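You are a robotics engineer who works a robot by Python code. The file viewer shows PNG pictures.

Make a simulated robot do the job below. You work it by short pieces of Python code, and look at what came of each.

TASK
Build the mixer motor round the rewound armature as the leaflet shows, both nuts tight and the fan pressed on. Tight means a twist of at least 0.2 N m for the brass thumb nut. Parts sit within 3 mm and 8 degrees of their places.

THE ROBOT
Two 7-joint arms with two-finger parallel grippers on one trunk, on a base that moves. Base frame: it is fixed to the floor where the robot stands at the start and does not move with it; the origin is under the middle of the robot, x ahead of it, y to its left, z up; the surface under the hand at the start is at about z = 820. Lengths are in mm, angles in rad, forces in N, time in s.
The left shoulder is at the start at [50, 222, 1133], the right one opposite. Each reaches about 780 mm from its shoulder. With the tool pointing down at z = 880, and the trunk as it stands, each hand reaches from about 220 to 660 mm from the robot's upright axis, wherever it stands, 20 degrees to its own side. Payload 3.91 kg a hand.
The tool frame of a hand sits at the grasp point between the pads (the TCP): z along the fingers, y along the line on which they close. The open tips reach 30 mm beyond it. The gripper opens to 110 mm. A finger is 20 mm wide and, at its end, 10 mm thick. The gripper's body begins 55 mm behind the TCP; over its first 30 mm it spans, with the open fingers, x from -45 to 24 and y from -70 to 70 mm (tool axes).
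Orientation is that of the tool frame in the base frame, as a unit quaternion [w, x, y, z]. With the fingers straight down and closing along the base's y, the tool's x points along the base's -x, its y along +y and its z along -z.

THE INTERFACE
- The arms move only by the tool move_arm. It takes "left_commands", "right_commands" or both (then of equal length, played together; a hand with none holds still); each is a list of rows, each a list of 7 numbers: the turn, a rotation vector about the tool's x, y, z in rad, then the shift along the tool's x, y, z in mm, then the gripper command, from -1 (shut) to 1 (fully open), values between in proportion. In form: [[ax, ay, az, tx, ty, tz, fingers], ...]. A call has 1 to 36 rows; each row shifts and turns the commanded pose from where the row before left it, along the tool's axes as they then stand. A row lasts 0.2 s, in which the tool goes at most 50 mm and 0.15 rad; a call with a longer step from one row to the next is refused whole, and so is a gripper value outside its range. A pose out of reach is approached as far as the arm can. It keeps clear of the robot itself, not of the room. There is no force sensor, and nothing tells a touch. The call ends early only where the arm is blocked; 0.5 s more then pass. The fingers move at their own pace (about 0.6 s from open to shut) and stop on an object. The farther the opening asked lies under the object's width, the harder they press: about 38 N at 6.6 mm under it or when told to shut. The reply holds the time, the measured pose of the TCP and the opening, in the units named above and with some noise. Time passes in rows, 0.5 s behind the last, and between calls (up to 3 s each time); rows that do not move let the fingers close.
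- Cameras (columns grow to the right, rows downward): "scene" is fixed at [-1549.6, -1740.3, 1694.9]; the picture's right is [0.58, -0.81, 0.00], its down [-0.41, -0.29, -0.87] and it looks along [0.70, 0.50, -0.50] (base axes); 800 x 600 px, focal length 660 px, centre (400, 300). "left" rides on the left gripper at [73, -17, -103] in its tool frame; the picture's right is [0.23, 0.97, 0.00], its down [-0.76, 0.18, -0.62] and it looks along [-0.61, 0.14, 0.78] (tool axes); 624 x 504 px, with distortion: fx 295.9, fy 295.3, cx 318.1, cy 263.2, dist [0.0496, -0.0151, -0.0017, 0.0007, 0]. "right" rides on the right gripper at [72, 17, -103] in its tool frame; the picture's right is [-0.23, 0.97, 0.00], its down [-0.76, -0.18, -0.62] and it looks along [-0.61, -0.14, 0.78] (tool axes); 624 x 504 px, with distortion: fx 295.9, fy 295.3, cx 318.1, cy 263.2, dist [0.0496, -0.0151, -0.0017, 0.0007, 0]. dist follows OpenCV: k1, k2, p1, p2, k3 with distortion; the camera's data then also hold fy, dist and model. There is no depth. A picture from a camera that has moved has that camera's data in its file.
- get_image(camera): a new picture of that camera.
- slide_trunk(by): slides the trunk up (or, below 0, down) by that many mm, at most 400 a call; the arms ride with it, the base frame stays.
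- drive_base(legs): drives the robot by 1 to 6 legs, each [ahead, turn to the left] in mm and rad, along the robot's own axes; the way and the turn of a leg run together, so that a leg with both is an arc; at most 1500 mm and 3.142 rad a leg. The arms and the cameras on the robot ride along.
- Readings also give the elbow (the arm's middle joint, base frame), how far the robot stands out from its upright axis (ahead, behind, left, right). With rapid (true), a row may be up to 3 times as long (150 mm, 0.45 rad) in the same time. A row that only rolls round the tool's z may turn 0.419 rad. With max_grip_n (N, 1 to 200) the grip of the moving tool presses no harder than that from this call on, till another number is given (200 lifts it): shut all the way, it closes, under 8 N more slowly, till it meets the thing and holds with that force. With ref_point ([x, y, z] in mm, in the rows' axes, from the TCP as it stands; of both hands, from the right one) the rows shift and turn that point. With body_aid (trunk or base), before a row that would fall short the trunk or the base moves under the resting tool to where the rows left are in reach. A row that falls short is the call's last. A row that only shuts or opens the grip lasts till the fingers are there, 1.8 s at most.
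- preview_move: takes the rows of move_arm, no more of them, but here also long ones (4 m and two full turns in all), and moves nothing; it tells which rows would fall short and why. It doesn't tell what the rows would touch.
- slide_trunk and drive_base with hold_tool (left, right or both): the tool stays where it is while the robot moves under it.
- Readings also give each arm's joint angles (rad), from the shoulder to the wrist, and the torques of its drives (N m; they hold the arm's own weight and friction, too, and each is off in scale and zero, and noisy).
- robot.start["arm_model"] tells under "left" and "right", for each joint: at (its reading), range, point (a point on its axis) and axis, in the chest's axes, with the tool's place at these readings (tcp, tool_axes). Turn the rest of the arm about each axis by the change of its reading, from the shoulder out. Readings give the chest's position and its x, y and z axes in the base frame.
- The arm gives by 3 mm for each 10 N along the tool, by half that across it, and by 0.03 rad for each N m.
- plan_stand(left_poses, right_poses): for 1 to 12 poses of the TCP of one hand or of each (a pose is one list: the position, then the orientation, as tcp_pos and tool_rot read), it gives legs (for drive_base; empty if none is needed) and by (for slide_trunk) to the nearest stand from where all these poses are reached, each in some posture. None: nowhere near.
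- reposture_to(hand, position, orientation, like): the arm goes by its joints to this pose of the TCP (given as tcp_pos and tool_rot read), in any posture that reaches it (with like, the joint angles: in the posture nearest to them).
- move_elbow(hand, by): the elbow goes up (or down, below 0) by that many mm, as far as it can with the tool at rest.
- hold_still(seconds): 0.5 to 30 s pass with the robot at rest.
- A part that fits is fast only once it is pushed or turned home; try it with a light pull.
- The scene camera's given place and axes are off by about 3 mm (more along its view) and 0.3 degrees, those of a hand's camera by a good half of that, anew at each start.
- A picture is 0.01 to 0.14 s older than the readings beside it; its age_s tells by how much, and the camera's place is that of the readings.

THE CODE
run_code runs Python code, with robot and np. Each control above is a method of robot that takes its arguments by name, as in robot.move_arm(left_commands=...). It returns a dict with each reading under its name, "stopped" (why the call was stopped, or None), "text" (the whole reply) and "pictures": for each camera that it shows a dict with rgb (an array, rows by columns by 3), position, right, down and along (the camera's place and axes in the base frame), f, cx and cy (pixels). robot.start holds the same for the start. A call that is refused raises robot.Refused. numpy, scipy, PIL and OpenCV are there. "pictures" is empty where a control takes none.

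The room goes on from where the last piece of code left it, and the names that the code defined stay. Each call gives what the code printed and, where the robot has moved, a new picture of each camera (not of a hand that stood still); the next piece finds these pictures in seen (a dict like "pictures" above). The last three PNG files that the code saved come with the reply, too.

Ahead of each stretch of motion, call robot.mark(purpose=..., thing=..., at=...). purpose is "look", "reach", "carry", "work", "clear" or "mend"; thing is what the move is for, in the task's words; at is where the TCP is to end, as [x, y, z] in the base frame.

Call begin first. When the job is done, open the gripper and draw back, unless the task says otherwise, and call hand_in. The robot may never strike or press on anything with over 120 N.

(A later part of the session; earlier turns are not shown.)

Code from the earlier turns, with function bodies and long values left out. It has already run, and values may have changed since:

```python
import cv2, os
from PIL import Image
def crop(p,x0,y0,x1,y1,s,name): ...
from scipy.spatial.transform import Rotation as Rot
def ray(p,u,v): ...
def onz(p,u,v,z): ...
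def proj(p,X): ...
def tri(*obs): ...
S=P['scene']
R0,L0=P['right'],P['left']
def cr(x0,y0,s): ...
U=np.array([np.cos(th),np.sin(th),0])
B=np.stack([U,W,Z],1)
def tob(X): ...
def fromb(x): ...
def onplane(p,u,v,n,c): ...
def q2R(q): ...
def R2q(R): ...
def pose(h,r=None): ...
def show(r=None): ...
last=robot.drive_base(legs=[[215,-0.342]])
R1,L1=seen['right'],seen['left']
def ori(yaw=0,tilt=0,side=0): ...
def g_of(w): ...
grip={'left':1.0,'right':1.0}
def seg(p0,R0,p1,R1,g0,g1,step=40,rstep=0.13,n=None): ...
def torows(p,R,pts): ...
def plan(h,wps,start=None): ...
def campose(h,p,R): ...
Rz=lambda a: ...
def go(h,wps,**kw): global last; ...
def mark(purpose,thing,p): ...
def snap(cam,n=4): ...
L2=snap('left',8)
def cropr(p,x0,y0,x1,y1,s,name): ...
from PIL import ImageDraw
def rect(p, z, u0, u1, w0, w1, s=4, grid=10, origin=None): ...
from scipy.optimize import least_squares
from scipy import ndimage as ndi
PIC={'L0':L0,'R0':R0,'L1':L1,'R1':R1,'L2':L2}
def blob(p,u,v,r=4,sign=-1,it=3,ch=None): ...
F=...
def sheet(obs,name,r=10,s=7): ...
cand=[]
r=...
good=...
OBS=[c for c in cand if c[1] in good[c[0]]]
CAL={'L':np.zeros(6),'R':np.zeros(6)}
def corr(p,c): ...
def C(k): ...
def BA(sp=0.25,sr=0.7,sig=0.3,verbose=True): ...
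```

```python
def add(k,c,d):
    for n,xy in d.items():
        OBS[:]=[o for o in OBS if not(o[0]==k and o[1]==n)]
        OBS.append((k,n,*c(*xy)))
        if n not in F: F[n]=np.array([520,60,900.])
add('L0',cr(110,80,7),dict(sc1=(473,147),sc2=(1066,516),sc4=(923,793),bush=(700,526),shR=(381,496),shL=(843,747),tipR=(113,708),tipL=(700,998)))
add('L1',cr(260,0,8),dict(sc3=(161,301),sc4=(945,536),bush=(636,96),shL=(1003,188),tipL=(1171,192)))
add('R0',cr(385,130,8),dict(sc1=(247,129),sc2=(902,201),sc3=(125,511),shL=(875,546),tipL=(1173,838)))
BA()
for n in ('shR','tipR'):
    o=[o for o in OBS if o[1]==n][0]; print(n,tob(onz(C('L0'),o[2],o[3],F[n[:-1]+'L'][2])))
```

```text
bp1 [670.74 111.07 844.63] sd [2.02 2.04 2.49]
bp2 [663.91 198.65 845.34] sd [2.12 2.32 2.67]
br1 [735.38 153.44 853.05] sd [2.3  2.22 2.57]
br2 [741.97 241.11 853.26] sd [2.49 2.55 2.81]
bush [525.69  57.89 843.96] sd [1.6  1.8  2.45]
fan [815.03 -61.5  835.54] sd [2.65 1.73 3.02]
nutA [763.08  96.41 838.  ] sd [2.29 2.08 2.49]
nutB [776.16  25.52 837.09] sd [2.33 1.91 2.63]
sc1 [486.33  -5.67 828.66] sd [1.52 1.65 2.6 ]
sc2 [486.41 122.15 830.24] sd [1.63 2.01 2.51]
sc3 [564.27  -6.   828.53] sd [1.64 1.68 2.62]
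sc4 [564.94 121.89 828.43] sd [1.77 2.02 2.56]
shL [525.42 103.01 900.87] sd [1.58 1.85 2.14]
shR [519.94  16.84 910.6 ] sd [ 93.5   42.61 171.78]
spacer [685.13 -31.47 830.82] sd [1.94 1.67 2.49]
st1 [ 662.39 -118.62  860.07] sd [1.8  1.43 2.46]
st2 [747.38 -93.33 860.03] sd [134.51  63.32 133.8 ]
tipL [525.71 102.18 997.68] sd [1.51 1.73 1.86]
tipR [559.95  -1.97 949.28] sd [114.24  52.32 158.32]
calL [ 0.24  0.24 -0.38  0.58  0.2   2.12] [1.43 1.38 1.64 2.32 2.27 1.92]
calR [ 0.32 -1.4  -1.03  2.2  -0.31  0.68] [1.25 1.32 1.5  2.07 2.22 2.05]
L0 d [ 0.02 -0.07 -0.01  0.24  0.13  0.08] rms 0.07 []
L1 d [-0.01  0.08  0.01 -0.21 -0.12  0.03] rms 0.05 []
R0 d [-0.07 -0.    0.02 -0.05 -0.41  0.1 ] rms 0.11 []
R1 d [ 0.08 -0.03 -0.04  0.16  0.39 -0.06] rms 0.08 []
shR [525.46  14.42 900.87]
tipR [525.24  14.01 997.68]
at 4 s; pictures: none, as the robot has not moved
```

```python
MS={'left':[],'right':[]}
def camM(p):
    M=np.stack([p['right'],p['down'],p['along']],1); u_,_,vt=np.linalg.svd(M); return u_@vt
def addmount(h,r,c):
    p,R=pose(h,r); MS[h].append((R.T@(c['position']-p),Rot.from_matrix(R.T@camM(c))))
for h,k in (('left','L0'),('right','R0')): addmount(h,robot.start,PIC[k])
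addmount('left',last,L2); addmount('right',last,R1)
NOM={'left':np.array([73,-17,-103.]),'right':np.array([72,17,-103.])}
def mount(h):
    t=(np.sum([m[0] for m in MS[h]],0)+3*NOM[h])/(len(MS[h])+3)
    return t,Rot.concatenate([m[1] for m in MS[h]]).mean().as_matrix()
def toolpose(h,c):
    t,Rm=mount(h); R=camM(c)@Rm.T; return c['position']-R@t,R
for h in MS: print([m[0] for m in MS[h]],mount(h))
crop(L1,380,200,624,380,5,'a.png'); crop(L2,290,0,400,60,8,'b.png')
a=cr(320,180,10);c5=cr(390,60,5);s10=cr(330,90,10)
for z in (865,875,885):
    print(z,[tob(onz(C('L1'),*a(*xy),z)) for xy in [(310,578),(386,590),(222,830),(298,838),(712,660),(785,672),(597,903),(672,912)]])
print('coil1 corner',tri((C('L1'),*a(310,578)),(S,*s10(797,415))))
Lc=C('L1');b36=cr(140,0,3.6)
print('riser/leaflet')
for z in (900,910,920,930): print(z,[tob(onz(Lc,*b36(*xy),z)) for xy in [(300,945),(900,1050),(125,955),(920,1078)]])
for z in (900,910,920,930): print(z,[tob(onz(C('R1'),*c5(*xy),z)) for xy in [(300,1100),(800,1030),(780,1075),(1100,1005)]])
```

```text
[array([  71.74,  -16.56, -102.96]), array([  72.72,  -16.49, -102.48])] (array([  72.69,  -16.81, -102.89]), array([[ 0.23, -0.76, -0.61],
       [ 0.97,  0.18,  0.14],
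       [-0.  , -0.62,  0.78]]))
[array([  71.77,   18.34, -102.96]), array([  71.77,   17.15, -104.78])] (array([  71.91,   17.3 , -103.35]), array([[-0.23, -0.76, -0.61],
       [ 0.97, -0.18, -0.14],
       [ 0.  , -0.62,  0.78]]))
865 [array([802.58, 155.81, 865.  ]), array([802.01, 169.35, 865.  ]), array([859.55, 156.37, 865.  ]), array([858.19, 170.58, 865.  ]), array([803.29, 229.74, 865.  ]), array([802.86, 243.21, 865.  ]), array([860.53, 229.8 , 865.  ]), array([859.44, 244.27, 865.  ])]
875 [array([796.44, 153.02, 875.  ]), array([795.88, 166.25, 875.  ]), array([852.07, 153.57, 875.  ]), array([850.75, 167.44, 875.  ]), array([797.13, 225.23, 875.  ]), array([796.71, 238.38, 875.  ]), array([853.03, 225.28, 875.  ]), array([851.97, 239.42, 875.  ])]
885 [array([790.29, 150.24, 885.  ]), array([789.75, 163.15, 885.  ]), array([844.6 , 150.77, 885.  ]), array([843.31, 164.31, 885.  ]), array([790.97, 220.72, 885.  ]), array([790.56, 233.55, 885.  ]), array([845.54, 220.77, 885.  ]), array([844.49, 234.57, 885.  ])]
coil1 corner (array([ 780.54, -122.44,  902.49]), [3.03, 3.03])
riser/leaflet
900 [array([877.89, -49.06, 900.  ]), array([878.26, 250.25, 900.  ]), array([ 902.54, -127.98,  900.  ]), array([894.85, 267.81, 900.  ])]
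910 [array([869.28, -46.89, 910.  ]), array([869.64, 244.81, 910.  ]), array([ 893.31, -123.8 ,  910.  ]), array([885.82, 261.93, 910.  ])]
920 [array([860.68, -44.72, 920.  ]), array([861.03, 239.38, 920.  ]), array([ 884.08, -119.62,  920.  ]), array([876.78, 256.05, 920.  ])]
930 [array([852.08, -42.55, 930.  ]), array([852.42, 233.95, 930.  ]), array([ 874.85, -115.44,  930.  ]), array([867.75, 250.17, 930.  ])]
900 [array([888.38, -98.86, 900.  ]), array([893.29,  60.9 , 900.  ]), array([913.4 ,  59.09, 900.  ]), array([903.94, 151.62, 900.  ])]
910 [array([ 878.44, -102.56,  910.  ]), array([883.23,  53.19, 910.  ]), array([902.83,  51.42, 910.  ]), array([893.61, 141.63, 910.  ])]
920 [array([ 868.5 , -106.26,  920.  ]), array([873.16,  45.48, 920.  ]), array([892.27,  43.76, 920.  ]), array([883.28, 131.65, 920.  ])]
930 [array([ 858.56, -109.97,  930.  ]), array([863.1 ,  37.77, 930.  ]), array([881.7 ,  36.09, 930.  ]), array([872.95, 121.66, 930.  ])]
at 4 s; pictures: a.png, b.png
```

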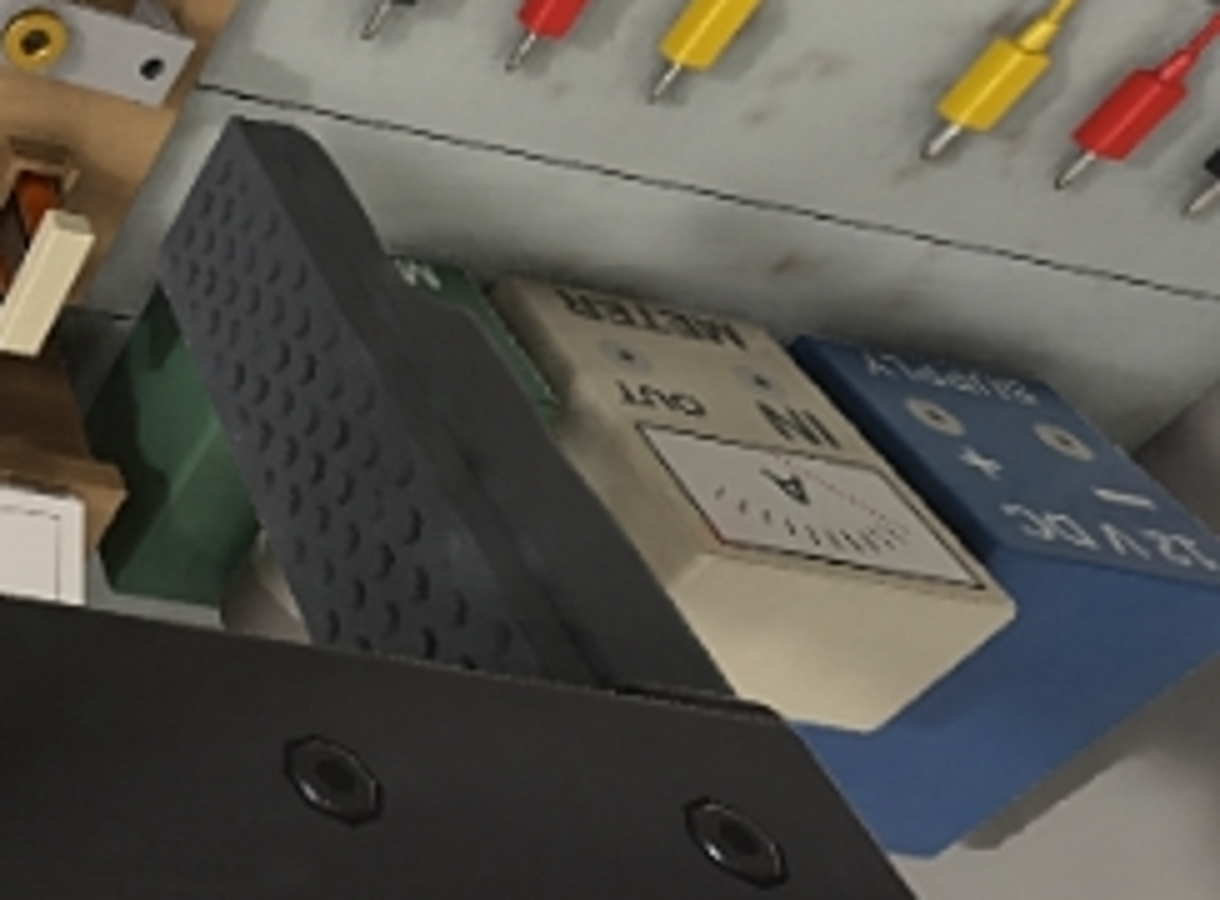

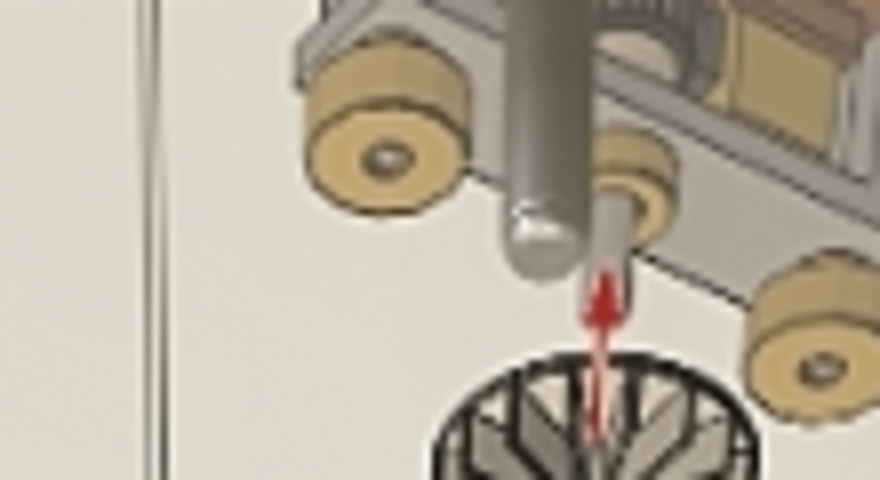

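```python
print('arm tip',tob(onplane(C('L2'),357.6,29.3,U,810)))
CUR={}
def est(h):
    c=robot.get_image(camera=h)['pictures'][h]; CUR[h]=c
    return toolpose(h,c)
def pad(rows,n): return rows+[[0,0,0,0,0,0,rows[-1][6]]]*(n-len(rows))
def go2(preview=False,**hw):
    global last
    kw={k:hw.pop(k) for k in list(hw) if k not in('left','right')}
    pl={h:plan(h,w,est(h)) for h,w in hw.items()}
    n=max(len(v[0]) for v in pl.values())
    cmd={h+'_commands':pad(v[0],n) for h,v in pl.items()}
    t=robot.preview_move(**cmd)['text']
    if preview or 'every row' not in t: print(n,'rows;',t); return False
    last=robot.move_arm(**cmd,**kw)
    for h,(rows,(p,R,g)) in pl.items():
        grip[h]=g; pm,Rm=est(h); addmount(h,last,CUR[h])
        print(h,'n',len(rows),'at',tob(pm),'err',tob(pm-p),'rot',np.degrees(tob(Rot.from_matrix(Rm@R.T).as_rotvec())),'width',last[h+'_width'],'q',np.array(last[h+'_joint angles']),'tq',np.array(last[h+'_joint torques']))
    print('stopped',last['stopped'],'chest',last['chest position'],'t',last['clock'])
    return True
wl=[dict(p=(775,205,1030),R=ori(-90),g=g_of(76),n=14)]
wr=[dict(p=(704.9,-106,960),R=ori(16.6),g=g_of(76),n=14)]
mark('reach','stator frame (right hand); left hand on to the field coils',(704.9,-106,960))
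go2(left=wl,right=wr)
```

```text
arm tip [ 810.     80.3  1010.25]
14 rows; right hand would fall short: row 13, 14 (row 13: joint 1, 2 at its end (1 is at the shoulder); short by 11.0 mm and 0.017 rad; another posture of the arm reaches the last pose; with body_aid the robot looks for a place from which the rows are in reach)
at 4 s; pictures: scene
```

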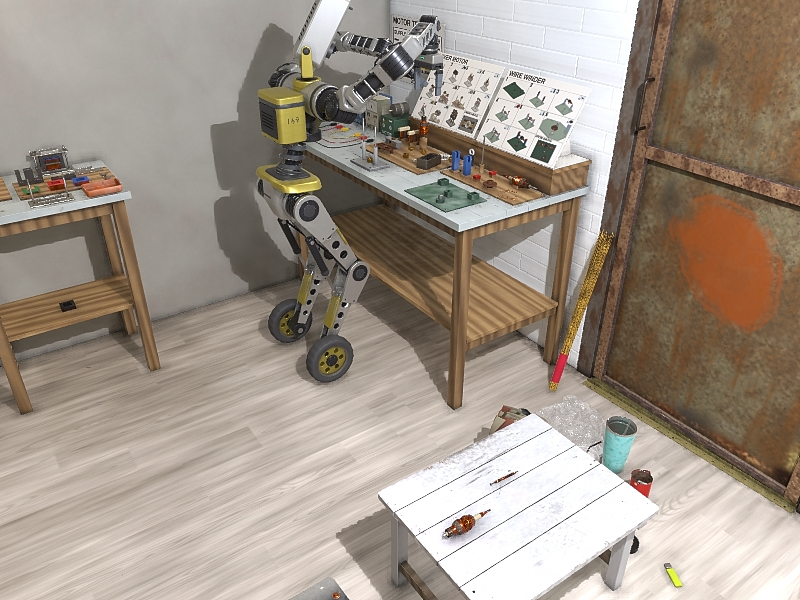

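```python
AM=robot.start['arm_model']
def chest(r=None):
    r=r or last; return np.array(r['chest position']),np.array(r['chest axes']).T
def fk(h,q,full=False):
    m=AM[h]; R=np.eye(3); t=np.zeros(3); pts=[];axs=[]
    for i in range(7):
        a=np.array(m['axis'][i]);a=a/np.linalg.norm(a); c=np.array(m['point'][i])
        pts.append(R@c+t); axs.append(R@a)
        Ri=Rot.from_rotvec(a*(q[i]-m['at'][i])).as_matrix()
        t=t+R@(c-Ri@c); R=R@Ri
    cp,cR=chest()
    p=cp+cR@(R@np.array(m['tcp'])+t); Rt=cR@R@np.array(m['tool_axes']).T
    return (p,Rt,[cp+cR@x for x in pts],[cR@a for a in axs]) if full else (p,Rt)
for h in ('left','right'):
    p,R=fk(h,last[h+'_joint angles']); print(p-pose(h)[0],np.abs(R-pose(h)[1]).max())
def ik(h,p,R,q0,wq=3):
    rg=np.array(AM[h]['range'])
    def res(q):
        a,b=fk(h,q); return np.concatenate([a-p,300*Rot.from_matrix(b@R.T).as_rotvec(),wq*(q-q0)])
    s=least_squares(res,np.clip(q0,rg[:,0]+.02,rg[:,1]-.02),bounds=(rg[:,0],rg[:,1]))
    return s.x,np.linalg.norm(s.fun[:6]),np.minimum(s.x-rg[:,0],rg[:,1]-s.x).min()
rng=np.random.default_rng(0); rg=np.array(AM['right']['range']); sols=[]
for i in range(40):
    q,e,m=ik('right',fromb((704.9,-106,960)),ori(16.6),rng.uniform(rg[:,0],rg[:,1]),wq=0.5)
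    if e<1 and m>0.1: sols.append(q)
for q in sorted(sols,key=lambda q:q[0]): print(q,tob(fk('right',q,True)[2][3]))
```

```text
[ 0.32 -0.03 -0.19] 0.0004334124025878183
[-0.08 -0.28  0.54] 0.0029650977371155143
[ 1.44  0.55 -1.32  1.52 -1.7   1.75 -2.49] [ 522.27 -324.49 1102.62]
[ 1.55  0.56 -1.48  1.52  1.55 -1.65  0.66] [ 522.01 -328.23 1128.78]
[ 1.55  0.56 -1.49  1.52 -1.59  1.64 -2.48] [ 521.93 -328.42 1130.32]
[ 1.7   0.56 -1.7   1.52  1.68 -1.51  0.66] [ 520.54 -327.57 1164.28]
[ 1.81  0.54 -1.86  1.52 -1.36  1.42 -2.5 ] [ 518.74 -323.14 1189.18]
at 4 s; pictures: none, as the robot has not moved
```

```python
TR={'stator':((705,-106,875),16.6),'place hi':((525.5,58.3,1060),90),'place lo':((525.5,58.3,950),90),'brush1':((683,27,858),-60),'brush2':((812,-125,858),82),'fan':((815,-61,858),90),'spacer':((685,-31,856),90),'nutB':((776,25,858),0),'arm':((810,79,980),0)}
for q0 in ([1.7,0.56,-1.7,1.52,1.68,-1.51,0.66],[1.7,0.56,-1.7,1.52,-1.46,1.51,-2.49]):
    print('---')
    for n,(p,y) in TR.items():
        q,e,m=ik('right',fromb(p),ori(y),np.array(q0),wq=1); print(n,q,round(e,1),round(m,2),tob(fk('right',q,True)[2][3]))
TL={'coil1':((812,155,905),-90),'coil2':((812,226,905),-90),'place hi':((525.5,58.3,1060),-90),'place lo':((525.5,31,960),-90),'arm':((810,79,980),0),'arm90':((810,79,980),-90),'arm hi':((810,79,1060),-90),'arm hi2':((525.5,58.3,1170),-90),'plate':((667,155,865),-94),'bridge':((739,197,868),-86),'nutA':((763,96,858),0),'nutB':((776,25,858),0),'brush1':((683,27,858),-60)}
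print('left')
for n,(p,y) in TL.items():
    q,e,m=ik('left',fromb(p),ori(y),np.array([1.7,0.56,-1.7,1.52,1.68,-1.51,1.2]),wq=1); print(n,q,round(e,1),round(m,2),tob(fk('left',q,True)[2][3]))
```

```text
---
stator [ 1.56  0.54 -1.77  1.49  1.57 -1.36  0.66] 0.0 0.65 [ 524.61 -323.14 1124.93]
place hi [ 1.85  0.21 -1.44  1.87  1.89 -1.67  0.13] 0.0 0.34 [ 543.31 -227.73 1215.75]
place lo [ 1.68  0.21 -1.64  1.95  1.65 -1.48  0.17] 0.0 0.52 [ 553.51 -228.   1163.38]
brush1 [ 1.5   0.19 -1.76  1.35  1.55 -1.36  2.22] 0.0 0.59 [ 554.68 -224.   1109.74]
brush2 [ 1.47  0.24 -1.72  0.72  1.64 -1.38 -0.95] 0.0 0.62 [ 551.64 -238.18 1100.57]
fan [ 1.46  0.04 -1.72  0.53  1.64 -1.4  -1.08] 0.0 0.44 [ 555.63 -178.31 1096.4 ]
spacer [ 1.52  0.36 -1.79  1.47  1.55 -1.33 -0.45] 0.0 0.68 [ 544.35 -273.56 1114.65]
nutB [ 1.47 -0.05 -1.74  0.69  1.64 -1.39  0.74] 0.0 0.35 [ 554.18 -152.21 1099.78]
arm [ 1.65 -0.38 -1.71  0.14  1.74 -1.58  0.52] 21.2 0.02 [ 527.95  -57.05 1151.23]
---
stator [ 1.56  0.54 -1.77  1.49 -1.57  1.36 -2.48] 0.0 0.52 [ 524.58 -323.21 1125.05]
place hi [ 1.81  0.2  -1.4   1.87 -1.28  1.7  -3.  ] 0.0 0.0 [ 546.04 -226.38 1206.48]
place lo [ 1.68  0.21 -1.64  1.95 -1.49  1.48 -2.97] 0.0 0.03 [ 553.48 -228.09 1163.54]
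brush1 [ 1.51  0.19 -1.76  1.35 -1.59  1.36 -0.93] 0.0 0.59 [ 554.69 -224.06 1109.91]
brush2 [ 1.93  0.25 -2.57  1.61 -1.68  0.61 -3.  ] 146.4 0.0 [ 538.03 -249.92 1219.48]
fan [ 1.93  0.12 -2.57  1.59 -1.69  0.56 -3.  ] 154.9 0.0 [ 543.62 -210.58 1221.32]
spacer [ 2.    0.12 -2.48  1.83 -1.57  0.66 -3.  ] 87.0 0.0 [ 536.84 -208.81 1241.14]
nutB [ 1.47 -0.05 -1.75  0.69 -1.5   1.39 -2.4 ] 0.0 0.35 [ 554.21 -152.37 1099.89]
arm [ 1.64 -0.38 -1.65  0.14 -1.46  1.59 -2.62] 21.1 0.02 [ 527.95  -57.05 1151.27]
left
coil1 [ 1.54  0.16 -1.69  0.71  1.65 -1.47 -1.03] 0.0 0.54 [ 556.57  286.67 1122.67]
coil2 [ 1.55  0.34 -1.69  0.81  1.65 -1.46 -1.1 ] 0.0 0.54 [ 547.28  337.35 1124.45]
place hi [ 1.8   0.35 -1.39  1.99  1.88 -1.72  0.11] 0.0 0.29 [ 537.48  342.67 1201.98]
place lo [ 1.68  0.27 -1.62  2.    1.66 -1.51  0.16] 0.0 0.49 [ 550.29  318.19 1164.83]
arm [ 1.66 -0.09 -1.67  0.45  1.71 -1.6   0.54] 0.0 0.31 [ 553.28  210.43 1157.5 ]
arm90 [ 1.66 -0.09 -1.65  0.45  1.69 -1.61 -1.03] 0.1 0.31 [ 553.38  210.69 1156.68]
arm hi [ 1.79 -0.24 -1.65  0.14  1.73 -1.75 -1.18] 2.8 0.11 [ 538.19  168.8  1192.41]
arm hi2 [ 1.95  0.29 -1.2   1.77  2.05 -1.94  0.07] 0.0 0.07 [ 527.17  324.21 1247.73]
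plate [ 1.56  0.55 -1.81  1.65  1.54 -1.33 -0.53] 0.0 0.68 [ 524.18  396.05 1124.42]
bridge [ 1.53  0.51 -1.76  1.31  1.59 -1.36 -0.7 ] 0.0 0.65 [ 529.01  385.77 1117.97]
nutA [ 1.49  0.17 -1.75  0.98  1.61 -1.37  0.82] 0.0 0.57 [ 555.35  288.02 1105.61]
nutB [ 1.46 -0.14 -1.74  0.58  1.64 -1.39  0.72] 0.0 0.26 [ 549.61  197.25 1097.02]
brush1 [ 1.51  0.14 -1.77  1.3   1.56 -1.35  0.13] 0.0 0.54 [ 556.52  278.89 1110.25]
at 4 s; pictures: none, as the robot has not moved
```

```python
qa=np.array(last['right_joint angles'])
for tgt in [(704.9,-106,1000),(690,-130,1060)]:
  for q0 in ([1.7,0.56,-1.7,1.52,1.68,-1.51,0.66],[1.7,0.56,-1.7,1.52,-1.46,1.51,-2.49]):
    qb,e,m=ik('right',fromb(tgt),ori(16.6),np.array(q0),wq=1); print(tgt,qb)
    for t in np.linspace(0,1,9):
        p,R,pts,_=fk('right',qa+(qb-qa)*t,True); print('  ',tob(p).round(),tob(R[:,2]),tob(pts[3]).round(),tob(pts[5]).round())
```

```text
(704.9, -106, 1000) [ 1.76  0.56 -1.67  1.5   1.73 -1.59  0.65]
   [ 566. -264. 1194.] [-0.  0. -1.] [ 331. -415. 1311.] [ 566. -264. 1384.]
   [ 594. -258. 1221.] [ 0.26  0.6  -0.76] [ 284. -451. 1268.] [ 544. -372. 1365.]
   [ 638. -294. 1278.] [ 0.56  0.81 -0.17] [ 264. -475. 1208.] [ 532. -448. 1311.]
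   [ 692. -370. 1300.] [0.76 0.57 0.31] [ 275. -484. 1146.] [ 548. -478. 1242.]
   [ 764. -417. 1248.] [0.91 0.22 0.35] [ 315. -477. 1098.] [ 591. -458. 1182.]
   [ 833. -371. 1151.] [0.99 0.12 0.01] [ 373. -456. 1076.] [ 645. -393. 1150.]
   [ 850. -250. 1063.] [ 0.85  0.26 -0.45] [ 436. -422. 1084.] [ 688. -299. 1149.]
   [ 795. -140. 1008.] [ 0.46  0.3  -0.84] [ 488. -378. 1122.] [ 708. -197. 1168.]
   [ 705. -106. 1000.] [ 0.  0. -1.] [ 519. -326. 1182.] [ 705. -106. 1190.]
(704.9, -106, 1000) [ 1.76  0.56 -1.67  1.5  -1.41  1.59 -2.49]
   [ 566. -264. 1194.] [-0.  0. -1.] [ 331. -415. 1311.] [ 566. -264. 1384.]
   [ 558. -346. 1177.] [ 0.08  0.14 -0.99] [ 284. -451. 1268.] [ 544. -372. 1365.]
   [ 555. -393. 1131.] [ 0.12  0.29 -0.95] [ 264. -475. 1208.] [ 532. -448. 1311.]
   [ 571. -395. 1072.] [ 0.12  0.44 -0.89] [ 275. -484. 1146.] [ 548. -478. 1242.]
   [ 603. -356. 1022.] [ 0.07  0.54 -0.84] [ 315. -477. 1098.] [ 591. -458. 1182.]
   [ 640. -287.  993.] [-0.03  0.56 -0.83] [ 373. -456. 1076.] [ 645. -393. 1150.]
   [ 668. -209.  984.] [-0.11  0.48 -0.87] [ 436. -422. 1084.] [ 688. -299. 1149.]
   [ 687. -143.  987.] [-0.11  0.28 -0.95] [ 488. -378. 1122.] [ 708. -197. 1168.]
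   [ 705. -106. 1000.] [ 0.  0. -1.] [ 519. -326. 1182.] [ 705. -106. 1190.]
(690, -130, 1060) [ 1.87  0.63 -1.62  1.53  1.81 -1.71  0.63]
   [ 566. -264. 1194.] [-0.  0. -1.] [ 331. -415. 1311.] [ 566. -264. 1384.]
   [ 593. -253. 1229.] [ 0.28  0.6  -0.75] [ 282. -450. 1270.] [ 540. -368. 1371.]
   [ 634. -289. 1299.] [ 0.57  0.81 -0.14] [ 261. -474. 1213.] [ 525. -442. 1325.]
   [ 682. -372. 1332.] [0.76 0.54 0.35] [ 271. -484. 1154.] [ 537. -475. 1265.]
   [ 750. -428. 1287.] [0.91 0.17 0.39] [ 309. -479. 1109.] [ 578. -460. 1214.]
   [ 820. -390. 1196.] [1.   0.07 0.03] [ 366. -462. 1090.] [ 630. -403. 1190.]
   [ 839. -273. 1113.] [ 0.87  0.23 -0.44] [ 426. -432. 1102.] [ 674. -316. 1197.]
   [ 783. -165. 1063.] [ 0.47  0.29 -0.83] [ 476. -392. 1144.] [ 694. -219. 1222.]
   [ 690. -130. 1060.] [ 0.  0. -1.] [ 502. -344. 1206.] [ 690. -130. 1250.]
(690, -130, 1060) [ 1.87  0.63 -1.62  1.53 -1.33  1.71 -2.51]
   [ 566. -264. 1194.] [-0.  0. -1.] [ 331. -415. 1311.] [ 566. -264. 1384.]
   [ 554. -343. 1183.] [ 0.07  0.13 -0.99] [ 282. -450. 1270.] [ 540. -368. 1371.]
   [ 548. -389. 1145.] [ 0.12  0.28 -0.95] [ 261. -474. 1213.] [ 525. -442. 1325.]
   [ 561. -394. 1095.] [ 0.12  0.43 -0.9 ] [ 271. -484. 1154.] [ 537. -475. 1265.]
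   [ 591. -359. 1053.] [ 0.07  0.53 -0.84] [ 309. -479. 1109.] [ 578. -460. 1214.]
   [ 627. -298. 1032.] [-0.02  0.55 -0.83] [ 366. -462. 1090.] [ 630. -403. 1190.]
   [ 656. -227. 1030.] [-0.09  0.47 -0.88] [ 426. -432. 1102.] [ 674. -316. 1197.]
   [ 675. -166. 1040.] [-0.1   0.28 -0.95] [ 476. -392. 1144.] [ 694. -219. 1222.]
   [ 690. -130. 1060.] [ 0.  0. -1.] [ 502. -344. 1207.] [ 690. -130. 1250.]
at 4 s; pictures: none, as the robot has not moved
```

```python
mark('reach','field coils (left hand waits above them)',(775,205,1030))
go2(left=[dict(p=(775,205,1030),R=ori(-90),g=g_of(76),n=13)])
tgt=(702,-110,1045)
qb,e,m=ik('right',fromb(tgt),ori(16.6),np.array([1.7,0.56,-1.7,1.52,1.68,-1.51,0.66]),wq=1)
mark('reach','stator frame',tgt)
last=robot.reposture_to(hand='right',position=list(map(float,fromb(tgt))),orientation=list(map(float,R2q(ori(16.6)))),like=list(map(float,qb)))
show()
```

```text
left n 13 at [ 774.6   205.65 1034.94] err [-0.4   0.65  4.94] rot [0.28 0.06 0.15] width 76.0 q [ 1.8   0.42 -1.69  1.06  1.76 -1.66 -0.93] tq [14.15 -0.16  5.63 -2.27 -0.13  0.07  0.07]
stopped None chest [209.8, -37.8, 1134.3] t 7.2
left uwz [ 775.39  206.08 1031.9 ] z [ 0.  0. -1.] y [1. 0. 0.] width 76.0 q [ 1.82  0.41 -1.72  1.06  1.79 -1.64 -0.94]
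right uwz [ 702.18 -111.25 1045.2 ] z [-0.  0. -1.] y [-0.29  0.96  0.  ] width 109.9 q [ 1.8   0.56 -1.57  1.47  1.76 -1.71  0.64]
stopped None base [208.0, -33.1, -0.339] chest [209.8, -36.2, 1130.6] t 13.2
at 13 s; pictures: scene, right, left
```

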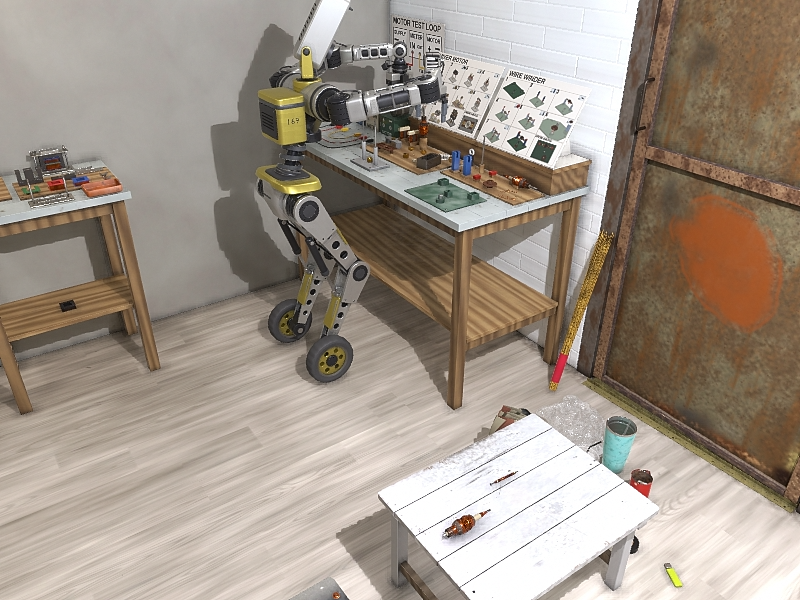

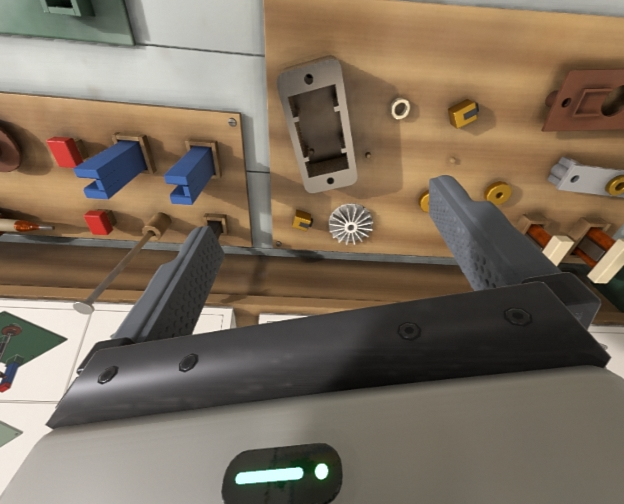

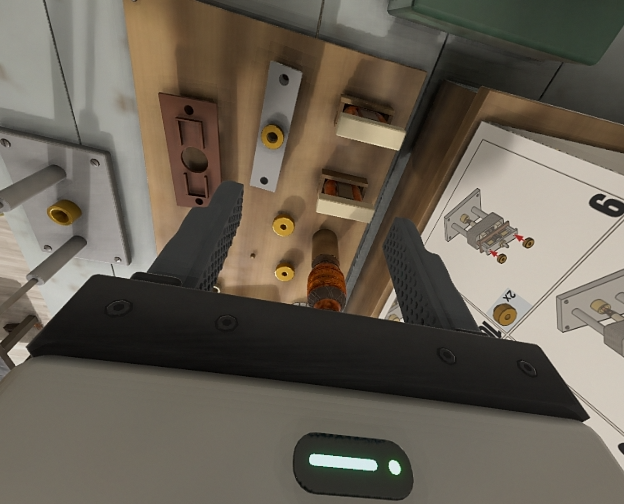

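```python
PIC['L3']=snap('left');PIC['R3']=snap('right')
print(PIC['L3']['position'],seen['left']['position'],PIC['R3']['position'],seen['right']['position'])
addmount('left',last,seen['left']);addmount('right',last,seen['right'])
DIA={'nutA':6,'nutB':6,'st1':7,'st2':7,'bp1':7,'bp2':7,'br1':7,'br2':7,'fan':8,'spacer':10}
def auto(k,names,commit=True):
    c=C(k); out=[]
    for n in names:
        X=fromb(F[n]); u,v=proj(c,X)[0]; d=(X-c['position'])@c['along']
        out.append((k,n,*blob(PIC[k],u,v,r=max(3.5,0.5*DIA.get(n,7)*296/d*1.55))))
    if commit:
        OBS[:]=[o for o in OBS if not(o[0]==k and o[1] in names)]+out
    return out
o=auto('L3',['nutA','nutB','bp2','br1','br2'])+auto('R3',['nutA','st1','st2','bp1','br1','fan','spacer'])
sheet(o,'a.png',r=12)
crop(PIC['L3'],0,120,150,310,6,'b.png'); crop(PIC['L3'],290,80,420,320,5,'c.png')
```

```text
[ 808.3    8.2 1135.6] [ 808.3    8.2 1135.6] [ 553.2 -319.  1148.9] [ 553.2 -319.  1148.9]
at 13 s; pictures: a.png, b.png, c.png
```

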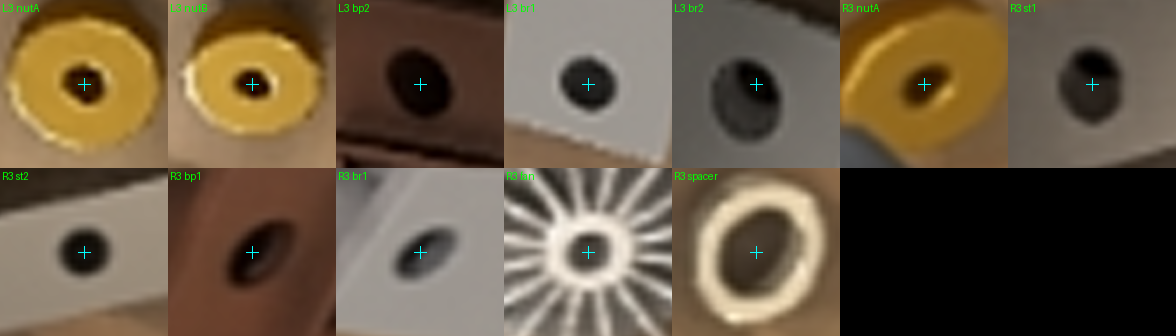

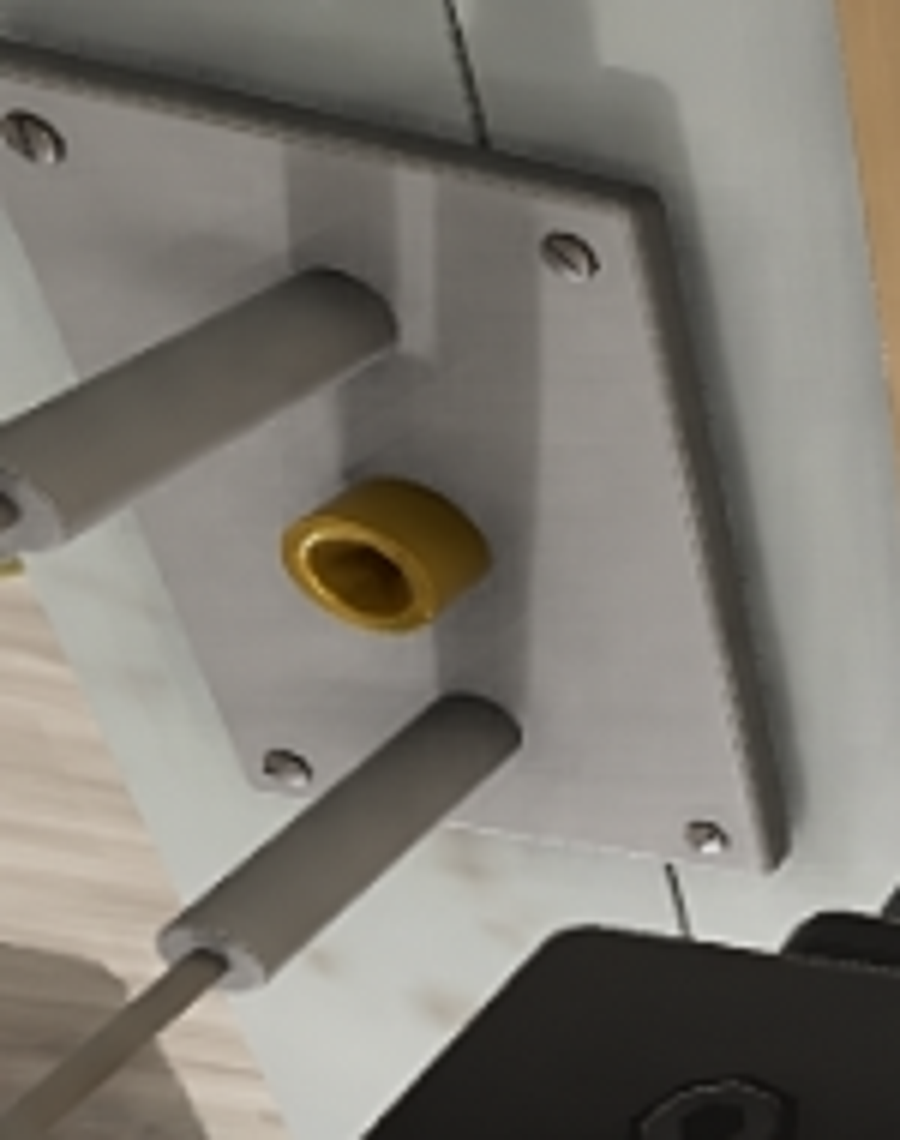

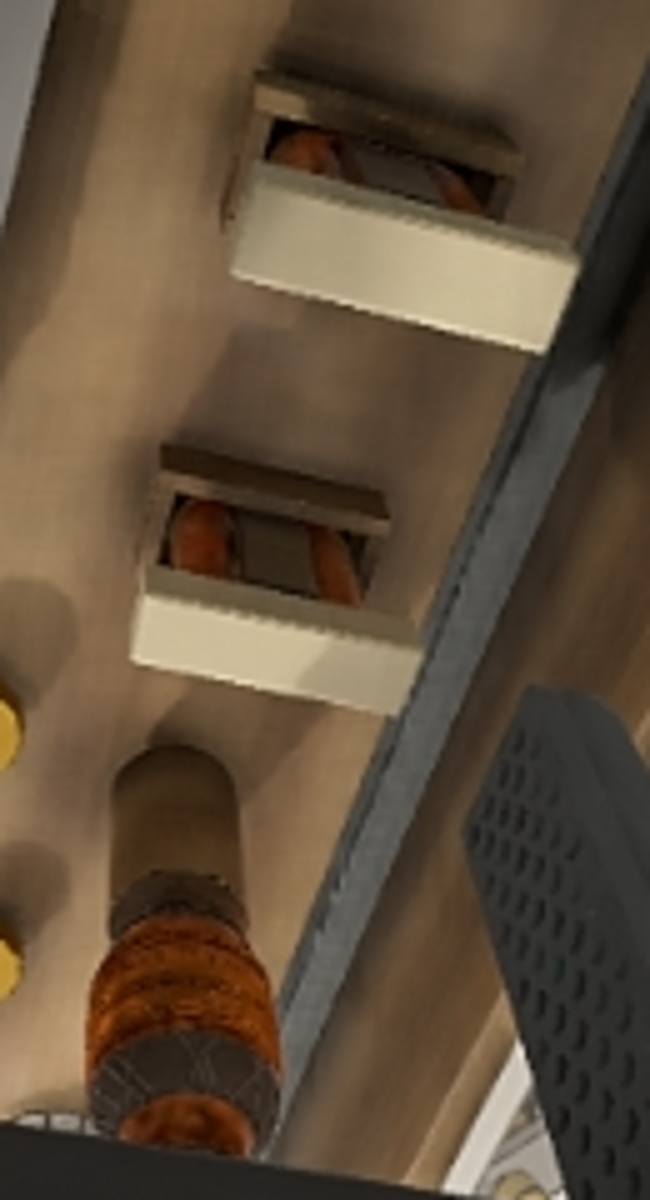

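```python
def rim(c,Xb,rad,sign=1,it=4,span=2.5,ch=None,arc=None,R=None):
    # centre (pixels) and radius of a level circle near bench point Xb; sign=+1: brighter outside
    g=c['rgb'].astype(float).mean(2) if ch is None else c['rgb'].astype(float)@np.array(ch)
    g=ndi.spline_filter(g,3)
    ang=np.linspace(0,2*np.pi,48,endpoint=False) if arc is None else np.radians(np.linspace(*arc,48))
    ring=np.stack([np.cos(ang),np.sin(ang),0*ang],1); x=np.array([0,0,rad],float)
    def pts(x): return proj(c,(np.array(Xb)+[x[0],x[1],0]+x[2]*ring)@B.T)
    for i in range(it):
        q=pts(x); J=np.stack([(pts(x+d)-q)/0.05 for d in np.eye(3)*0.05],-1)
        tq=proj(c,(np.array(Xb)+[x[0],x[1],0]+x[2]*(ring+0.01*np.cross([0,0,1],ring)))@B.T)-q
        n=np.stack([tq[:,1],-tq[:,0]],1); n/=np.linalg.norm(n,axis=1)[:,None]; n*=np.sign((n*J[:,:,2]).sum(1))[:,None]
        sp=span if i<2 else 1.2; ts=np.arange(-sp,sp+.01,0.1)
        S_=q[:,None]+ts[None,:,None]*n[:,None]
        f=lambda S_:ndi.map_coordinates(g,[S_[...,1],S_[...,0]],order=3,prefilter=False,mode='nearest')
        dg=f(S_+0.5*n[:,None])-f(S_-0.5*n[:,None]); dg=dg*sign if sign else np.abs(dg)
        e=ts[dg.argmax(1)]; A=(n[:,:,None]*J).sum(1); w=np.ones(len(e))*(dg.max(1)>2)
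        for _ in range(6):
            dx=np.linalg.lstsq(A*w[:,None],e*w,rcond=None)[0]; w=(dg.max(1)>2)/np.sqrt(1+((e-A@dx)/0.3)**2)
        x+=dx
    X=np.array(Xb)+[x[0],x[1],0]
    return proj(c,fromb(X))[0],X,x[2],np.median(np.abs(e-A@dx))
def auto(k,names,commit=True):
    out=[]
    for n in names:
        uv,X,r,e=rim(C(k),F[n],DIA[n]/2); out.append((k,n,*uv)); print(k,n,X,'dia',round(2*r,2),round(e,2))
    if commit: OBS[:]=[o for o in OBS if not(o[0]==k and o[1] in names)]+out
    return out
DIA['spacer']=11
o=auto('L3',['nutA','nutB','bp2','br1','br2'])+auto('R3',['nutA','st1','st2','bp1','br1','fan','spacer'])
sheet(o,'a.png',r=12)
add('L3',cr(0,120,6),dict(sc2=(33,137),sc4=(569,256),sc1=(287,768),sc3=(705,836),bush=(360,573),shR=(212,960)))
BA()
```

```text
L3 nutA [761.82  94.86 838.  ] dia 2.29 0.12
L3 nutB [775.16  28.73 837.09] dia 5.39 0.29
L3 bp2 [662.1  196.16 845.34] dia 7.63 0.09
L3 br1 [733.61 150.79 853.05] dia 7.68 0.09
L3 br2 [741.03 240.86 853.26] dia 3.94 0.32
R3 nutA [762.98  97.5  838.  ] dia 6.85 0.1
R3 st1 [ 661.7  -119.28  860.07] dia 7.29 0.1
R3 st2 [746.76 -93.79 860.03] dia 6.99 0.0
R3 bp1 [670.17 112.25 844.63] dia 7.45 0.1
R3 br1 [735.57 154.85 853.05] dia 7.43 0.1
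R3 fan [815.18 -61.68 835.54] dia 7.99 0.1
R3 spacer [684.45 -30.67 830.82] dia 11.25 0.1
bp1 [668.62 110.76 846.21] sd [0.47 0.51 1.8 ]
bp2 [661.76 198.03 847.11] sd [0.51 0.51 1.81]
br1 [733.2  152.87 854.77] sd [0.43 0.48 1.76]
br2 [740.4  242.2  853.01] sd [0.51 0.58 1.92]
bush [523.61  57.57 846.14] sd [0.51 0.46 1.76]
fan [813.06 -61.32 836.56] sd [1.07 0.52 2.3 ]
nutA [761.13  96.5  838.98] sd [0.44 0.46 1.79]
nutB [775.45  26.98 835.25] sd [0.49 0.54 1.87]
sc1 [484.52  -6.1  831.42] sd [0.52 0.5  1.77]
sc2 [485.12 121.51 831.12] sd [0.57 0.51 1.74]
sc3 [562.17  -6.21 831.42] sd [0.48 0.48 1.8 ]
sc4 [562.8  121.09 831.12] sd [0.53 0.47 1.77]
shL [523.49 102.28 902.64] sd [0.54 0.46 1.81]
shR [523.62  13.77 902.68] sd [0.53 0.47 1.72]
spacer [682.92 -31.32 832.74] sd [0.48 0.44 1.85]
st1 [ 660.47 -118.56  861.64] sd [0.5  0.47 1.82]
st2 [745.07 -93.32 861.23] sd [0.74 0.52 2.06]
tipL [523.84 101.31 999.13] sd [0.55 0.43 1.73]
tipR [559.39  -3.   949.21] sd [112.93  51.3  156.9 ]
calL [-0.73 -0.33 -2.43  0.91  2.94  2.24] [0.68 1.15 1.44 1.75 1.56 1.48]
calR [ 0.93 -2.55 -1.06  2.02  0.11 -0.15] [0.76 1.2  1.35 1.62 1.53 1.58]
L0 d [ 0.   -0.05 -0.03  0.17  0.12 -0.18] rms 0.17 [('br2', [0.7, -0.1])]
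L1 d [-0.04  0.02  0.03 -0.05  0.03 -0.03] rms 0.21 [('nutB', [1.0, 0.1])]
L3 d [ 0.02  0.01 -0.02 -0.07 -0.01  0.33] rms 0.19 [('nutB', [0.2, 0.6])]
R0 d [-0.05  0.11 -0.02 -0.39 -0.38  0.34] rms 0.17 []
R1 d [ 0.09 -0.07 -0.08  0.4   0.59 -0.07] rms 0.14 []
R3 d [-0.02 -0.08  0.09  0.1  -0.17 -0.27] rms 0.16 []
at 13 s; pictures: a.png
```

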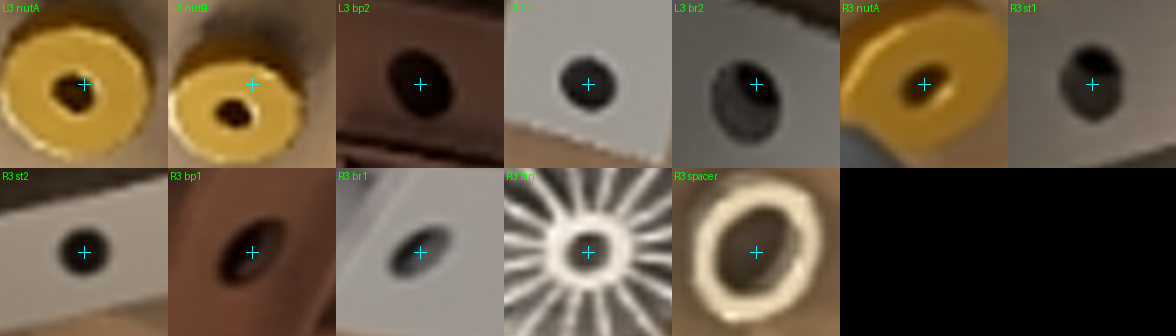

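```python
OBS[:]=[o for o in OBS if not(o[0]=='L3' and o[1] in ('nutA','nutB','br2'))]
BA(verbose=False)
DIA.update(nutA=6.5,nutB=6.5,st1=7.3,st2=7.3,bp1=7.5,bp2=7.5,br1=7.5,br2=7.5)
o=auto('L3',['nutA','nutB','bp2','br1','br2'])+auto('R1',['nutA','nutB','st1','bp1','spacer'])+auto('L1',['nutA','nutB','st1','bp1','bp2','br1','br2','fan','spacer'])
sheet(o,'a.png',r=12)
BA(sig=0.2)
```

```text
calL [-0.2  -0.3  -2.13  1.19  1.39  1.45] [0.69 1.16 1.45 1.76 1.57 1.49]
calR [ 0.86 -2.73 -1.36  1.14  0.22 -0.18] [0.76 1.22 1.36 1.61 1.55 1.57]
L0 d [-0.   -0.03 -0.03  0.03 -0.04 -0.02] rms 0.11 []
L1 d [-0.02  0.03 -0.03 -0.01 -0.16  0.18] rms 0.07 []
L3 d [ 0.02 -0.01  0.03  0.05  0.27 -0.08] rms 0.11 []
R0 d [-0.09  0.11 -0.01 -0.47 -0.58  0.29] rms 0.14 []
R1 d [ 0.12 -0.06 -0.11  0.38  0.86 -0.06] rms 0.09 []
R3 d [-0.01 -0.09  0.1   0.13 -0.18 -0.24] rms 0.13 []
L3 nutA [759.84  95.16 840.34] dia 7.06 0.12
L3 nutB [772.43  23.67 839.5 ] dia 6.78 0.09
L3 bp2 [661.76 197.81 847.  ] dia 7.61 0.09
L3 br1 [733.18 152.78 854.96] dia 7.65 0.09
L3 br2 [739.59 240.47 855.44] dia 7.94 0.1
R1 nutA [760.71  95.   840.34] dia 6.41 0.1
R1 nutB [773.97  24.56 839.5 ] dia 6.47 0.1
R1 st1 [ 660.42 -119.07  862.48] dia 6.79 0.01
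R1 bp1 [668.97 109.77 846.9 ] dia 7.46 0.1
R1 spacer [683.26 -31.49 833.63] dia 11.02 0.1
L1 nutA [760.41  95.92 840.34] dia 7.23 0.09
L1 nutB [773.31  25.16 839.5 ] dia 7.13 0.08
L1 st1 [ 660.41 -118.49  862.48] dia 7.05 0.1
L1 bp1 [668.31 110.43 846.9 ] dia 7.49 0.01
L1 bp2 [661.66 197.96 847.  ] dia 7.5 0.1
L1 br1 [732.93 153.03 854.96] dia 7.3 0.1
L1 br2 [739.39 240.44 855.44] dia 7.27 0.1
L1 fan [812.32 -61.27 837.76] dia 8.02 0.09
L1 spacer [682.76 -31.61 833.63] dia 11.02 0.1
bp1 [668.43 110.25 847.21] sd [0.38 0.42 1.73]
bp2 [661.94 197.78 847.14] sd [0.44 0.44 1.73]
br1 [733.21 152.8  855.06] sd [0.38 0.43 1.72]
br2 [739.71 240.36 855.13] sd [0.44 0.5  1.79]
bush [523.82  57.33 846.45] sd [0.42 0.41 1.7 ]
fan [811.99 -61.45 838.52] sd [0.77 0.45 1.99]
nutA [760.06  95.6  840.95] sd [0.38 0.41 1.73]
nutB [772.67  24.84 840.75] sd [0.4  0.42 1.75]
sc1 [484.78  -6.28 831.86] sd [0.43 0.43 1.71]
sc2 [485.36 121.29 831.55] sd [0.47 0.45 1.69]
sc3 [562.33  -6.4  831.68] sd [0.4  0.41 1.73]
sc4 [562.98 120.81 831.35] sd [0.43 0.41 1.7 ]
shL [523.71 102.1  902.99] sd [0.44 0.4  1.73]
shR [523.93  13.57 902.9 ] sd [0.44 0.4  1.68]
spacer [682.45 -31.41 834.63] sd [0.4  0.39 1.75]
st1 [ 660.2  -118.46  863.  ] sd [0.42 0.41 1.73]
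st2 [744.31 -93.22 862.97] sd [0.56 0.44 1.86]
tipL [524.05 101.34 999.28] sd [0.46 0.37 1.68]
tipR [559.67  -3.14 949.46] sd [113.08  51.68 156.67]
calL [-0.08 -0.23 -2.04  1.3   1.    1.27] [0.55 1.11 1.38 1.49 1.26 1.33]
calR [ 1.32 -2.81 -1.37  0.74 -0.33 -0.66] [0.68 1.16 1.33 1.45 1.46 1.42]
L0 d [-0.   -0.02 -0.05 -0.04 -0.08 -0.21] rms 0.11 []
L1 d [-0.03  0.02 -0.02  0.03 -0.31  0.53] rms 0.07 []
L3 d [ 0.03 -0.01  0.05  0.08  0.45 -0.22] rms 0.09 []
R0 d [-0.1   0.16 -0.01 -0.6  -0.7   0.41] rms 0.14 []
R1 d [ 0.11 -0.07 -0.12  0.39  1.13 -0.27] rms 0.1 []
R3 d [ 0.02 -0.13  0.11  0.22 -0.28 -0.16] rms 0.08 []
at 13 s; pictures: a.png
```

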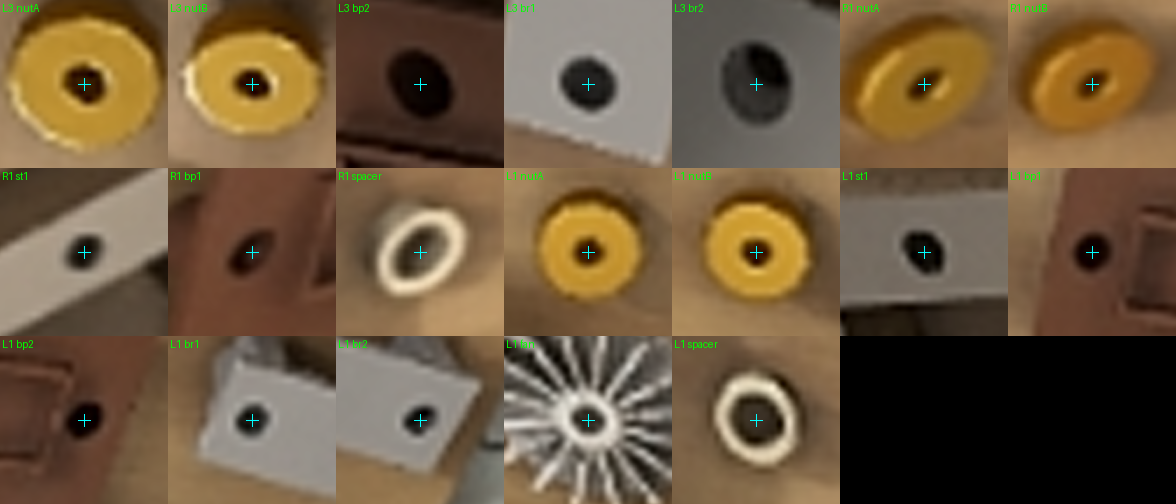

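```python
def tcam(h,p):
    # camera of picture p (corrected) in the tool frame
    t,Rm=mount(h); c=CAL[h[0].upper()]; M=Rm@Rot.from_rotvec(c[3:]*1e-3).as_matrix()
    q=dict(p); q['position']=t+Rm@c[:3]; q['right'],q['down'],q['along']=M.T; return q
def view(c,segs,box,s,name=None,rot=0):
    x0,y0,x1,y1=box
    im=Image.fromarray(c['rgb']).crop(box).resize((int((x1-x0)*s),int((y1-y0)*s)),Image.BICUBIC); d=ImageDraw.Draw(im)
    for i,sg in enumerate(segs):
        col='cyan'
        if isinstance(sg,tuple): sg,col=sg
        q=(proj(c,np.array(sg,float))-[x0-0.5,y0-0.5])*s
        if len(q)==1: d.ellipse([q[0,0]-2,q[0,1]-2,q[0,0]+2,q[0,1]+2],fill=col)
        else: d.line([tuple(x) for x in q],fill=col)
    if rot: im=im.rotate(rot,expand=True)
    if name: im.save(name)
    return im
def fing(w): return [[(10,s*w/2,-30),(10,s*w/2,30),(-10,s*w/2,30),(-10,s*w/2,-30)] for s in(1,-1)]+[[(10,s*w/2,30),(10,s*(w/2+10),30),(10,s*(w/2+10),0)] for s in(1,-1)]
view(tcam('left',PIC['L3']),fing(76),(150,165,470,320),4,'a.png')
view(tcam('right',PIC['R3']),fing(110),(140,160,530,320),3.4,'b.png')
```

```text
at 13 s; pictures: a.png, b.png
```

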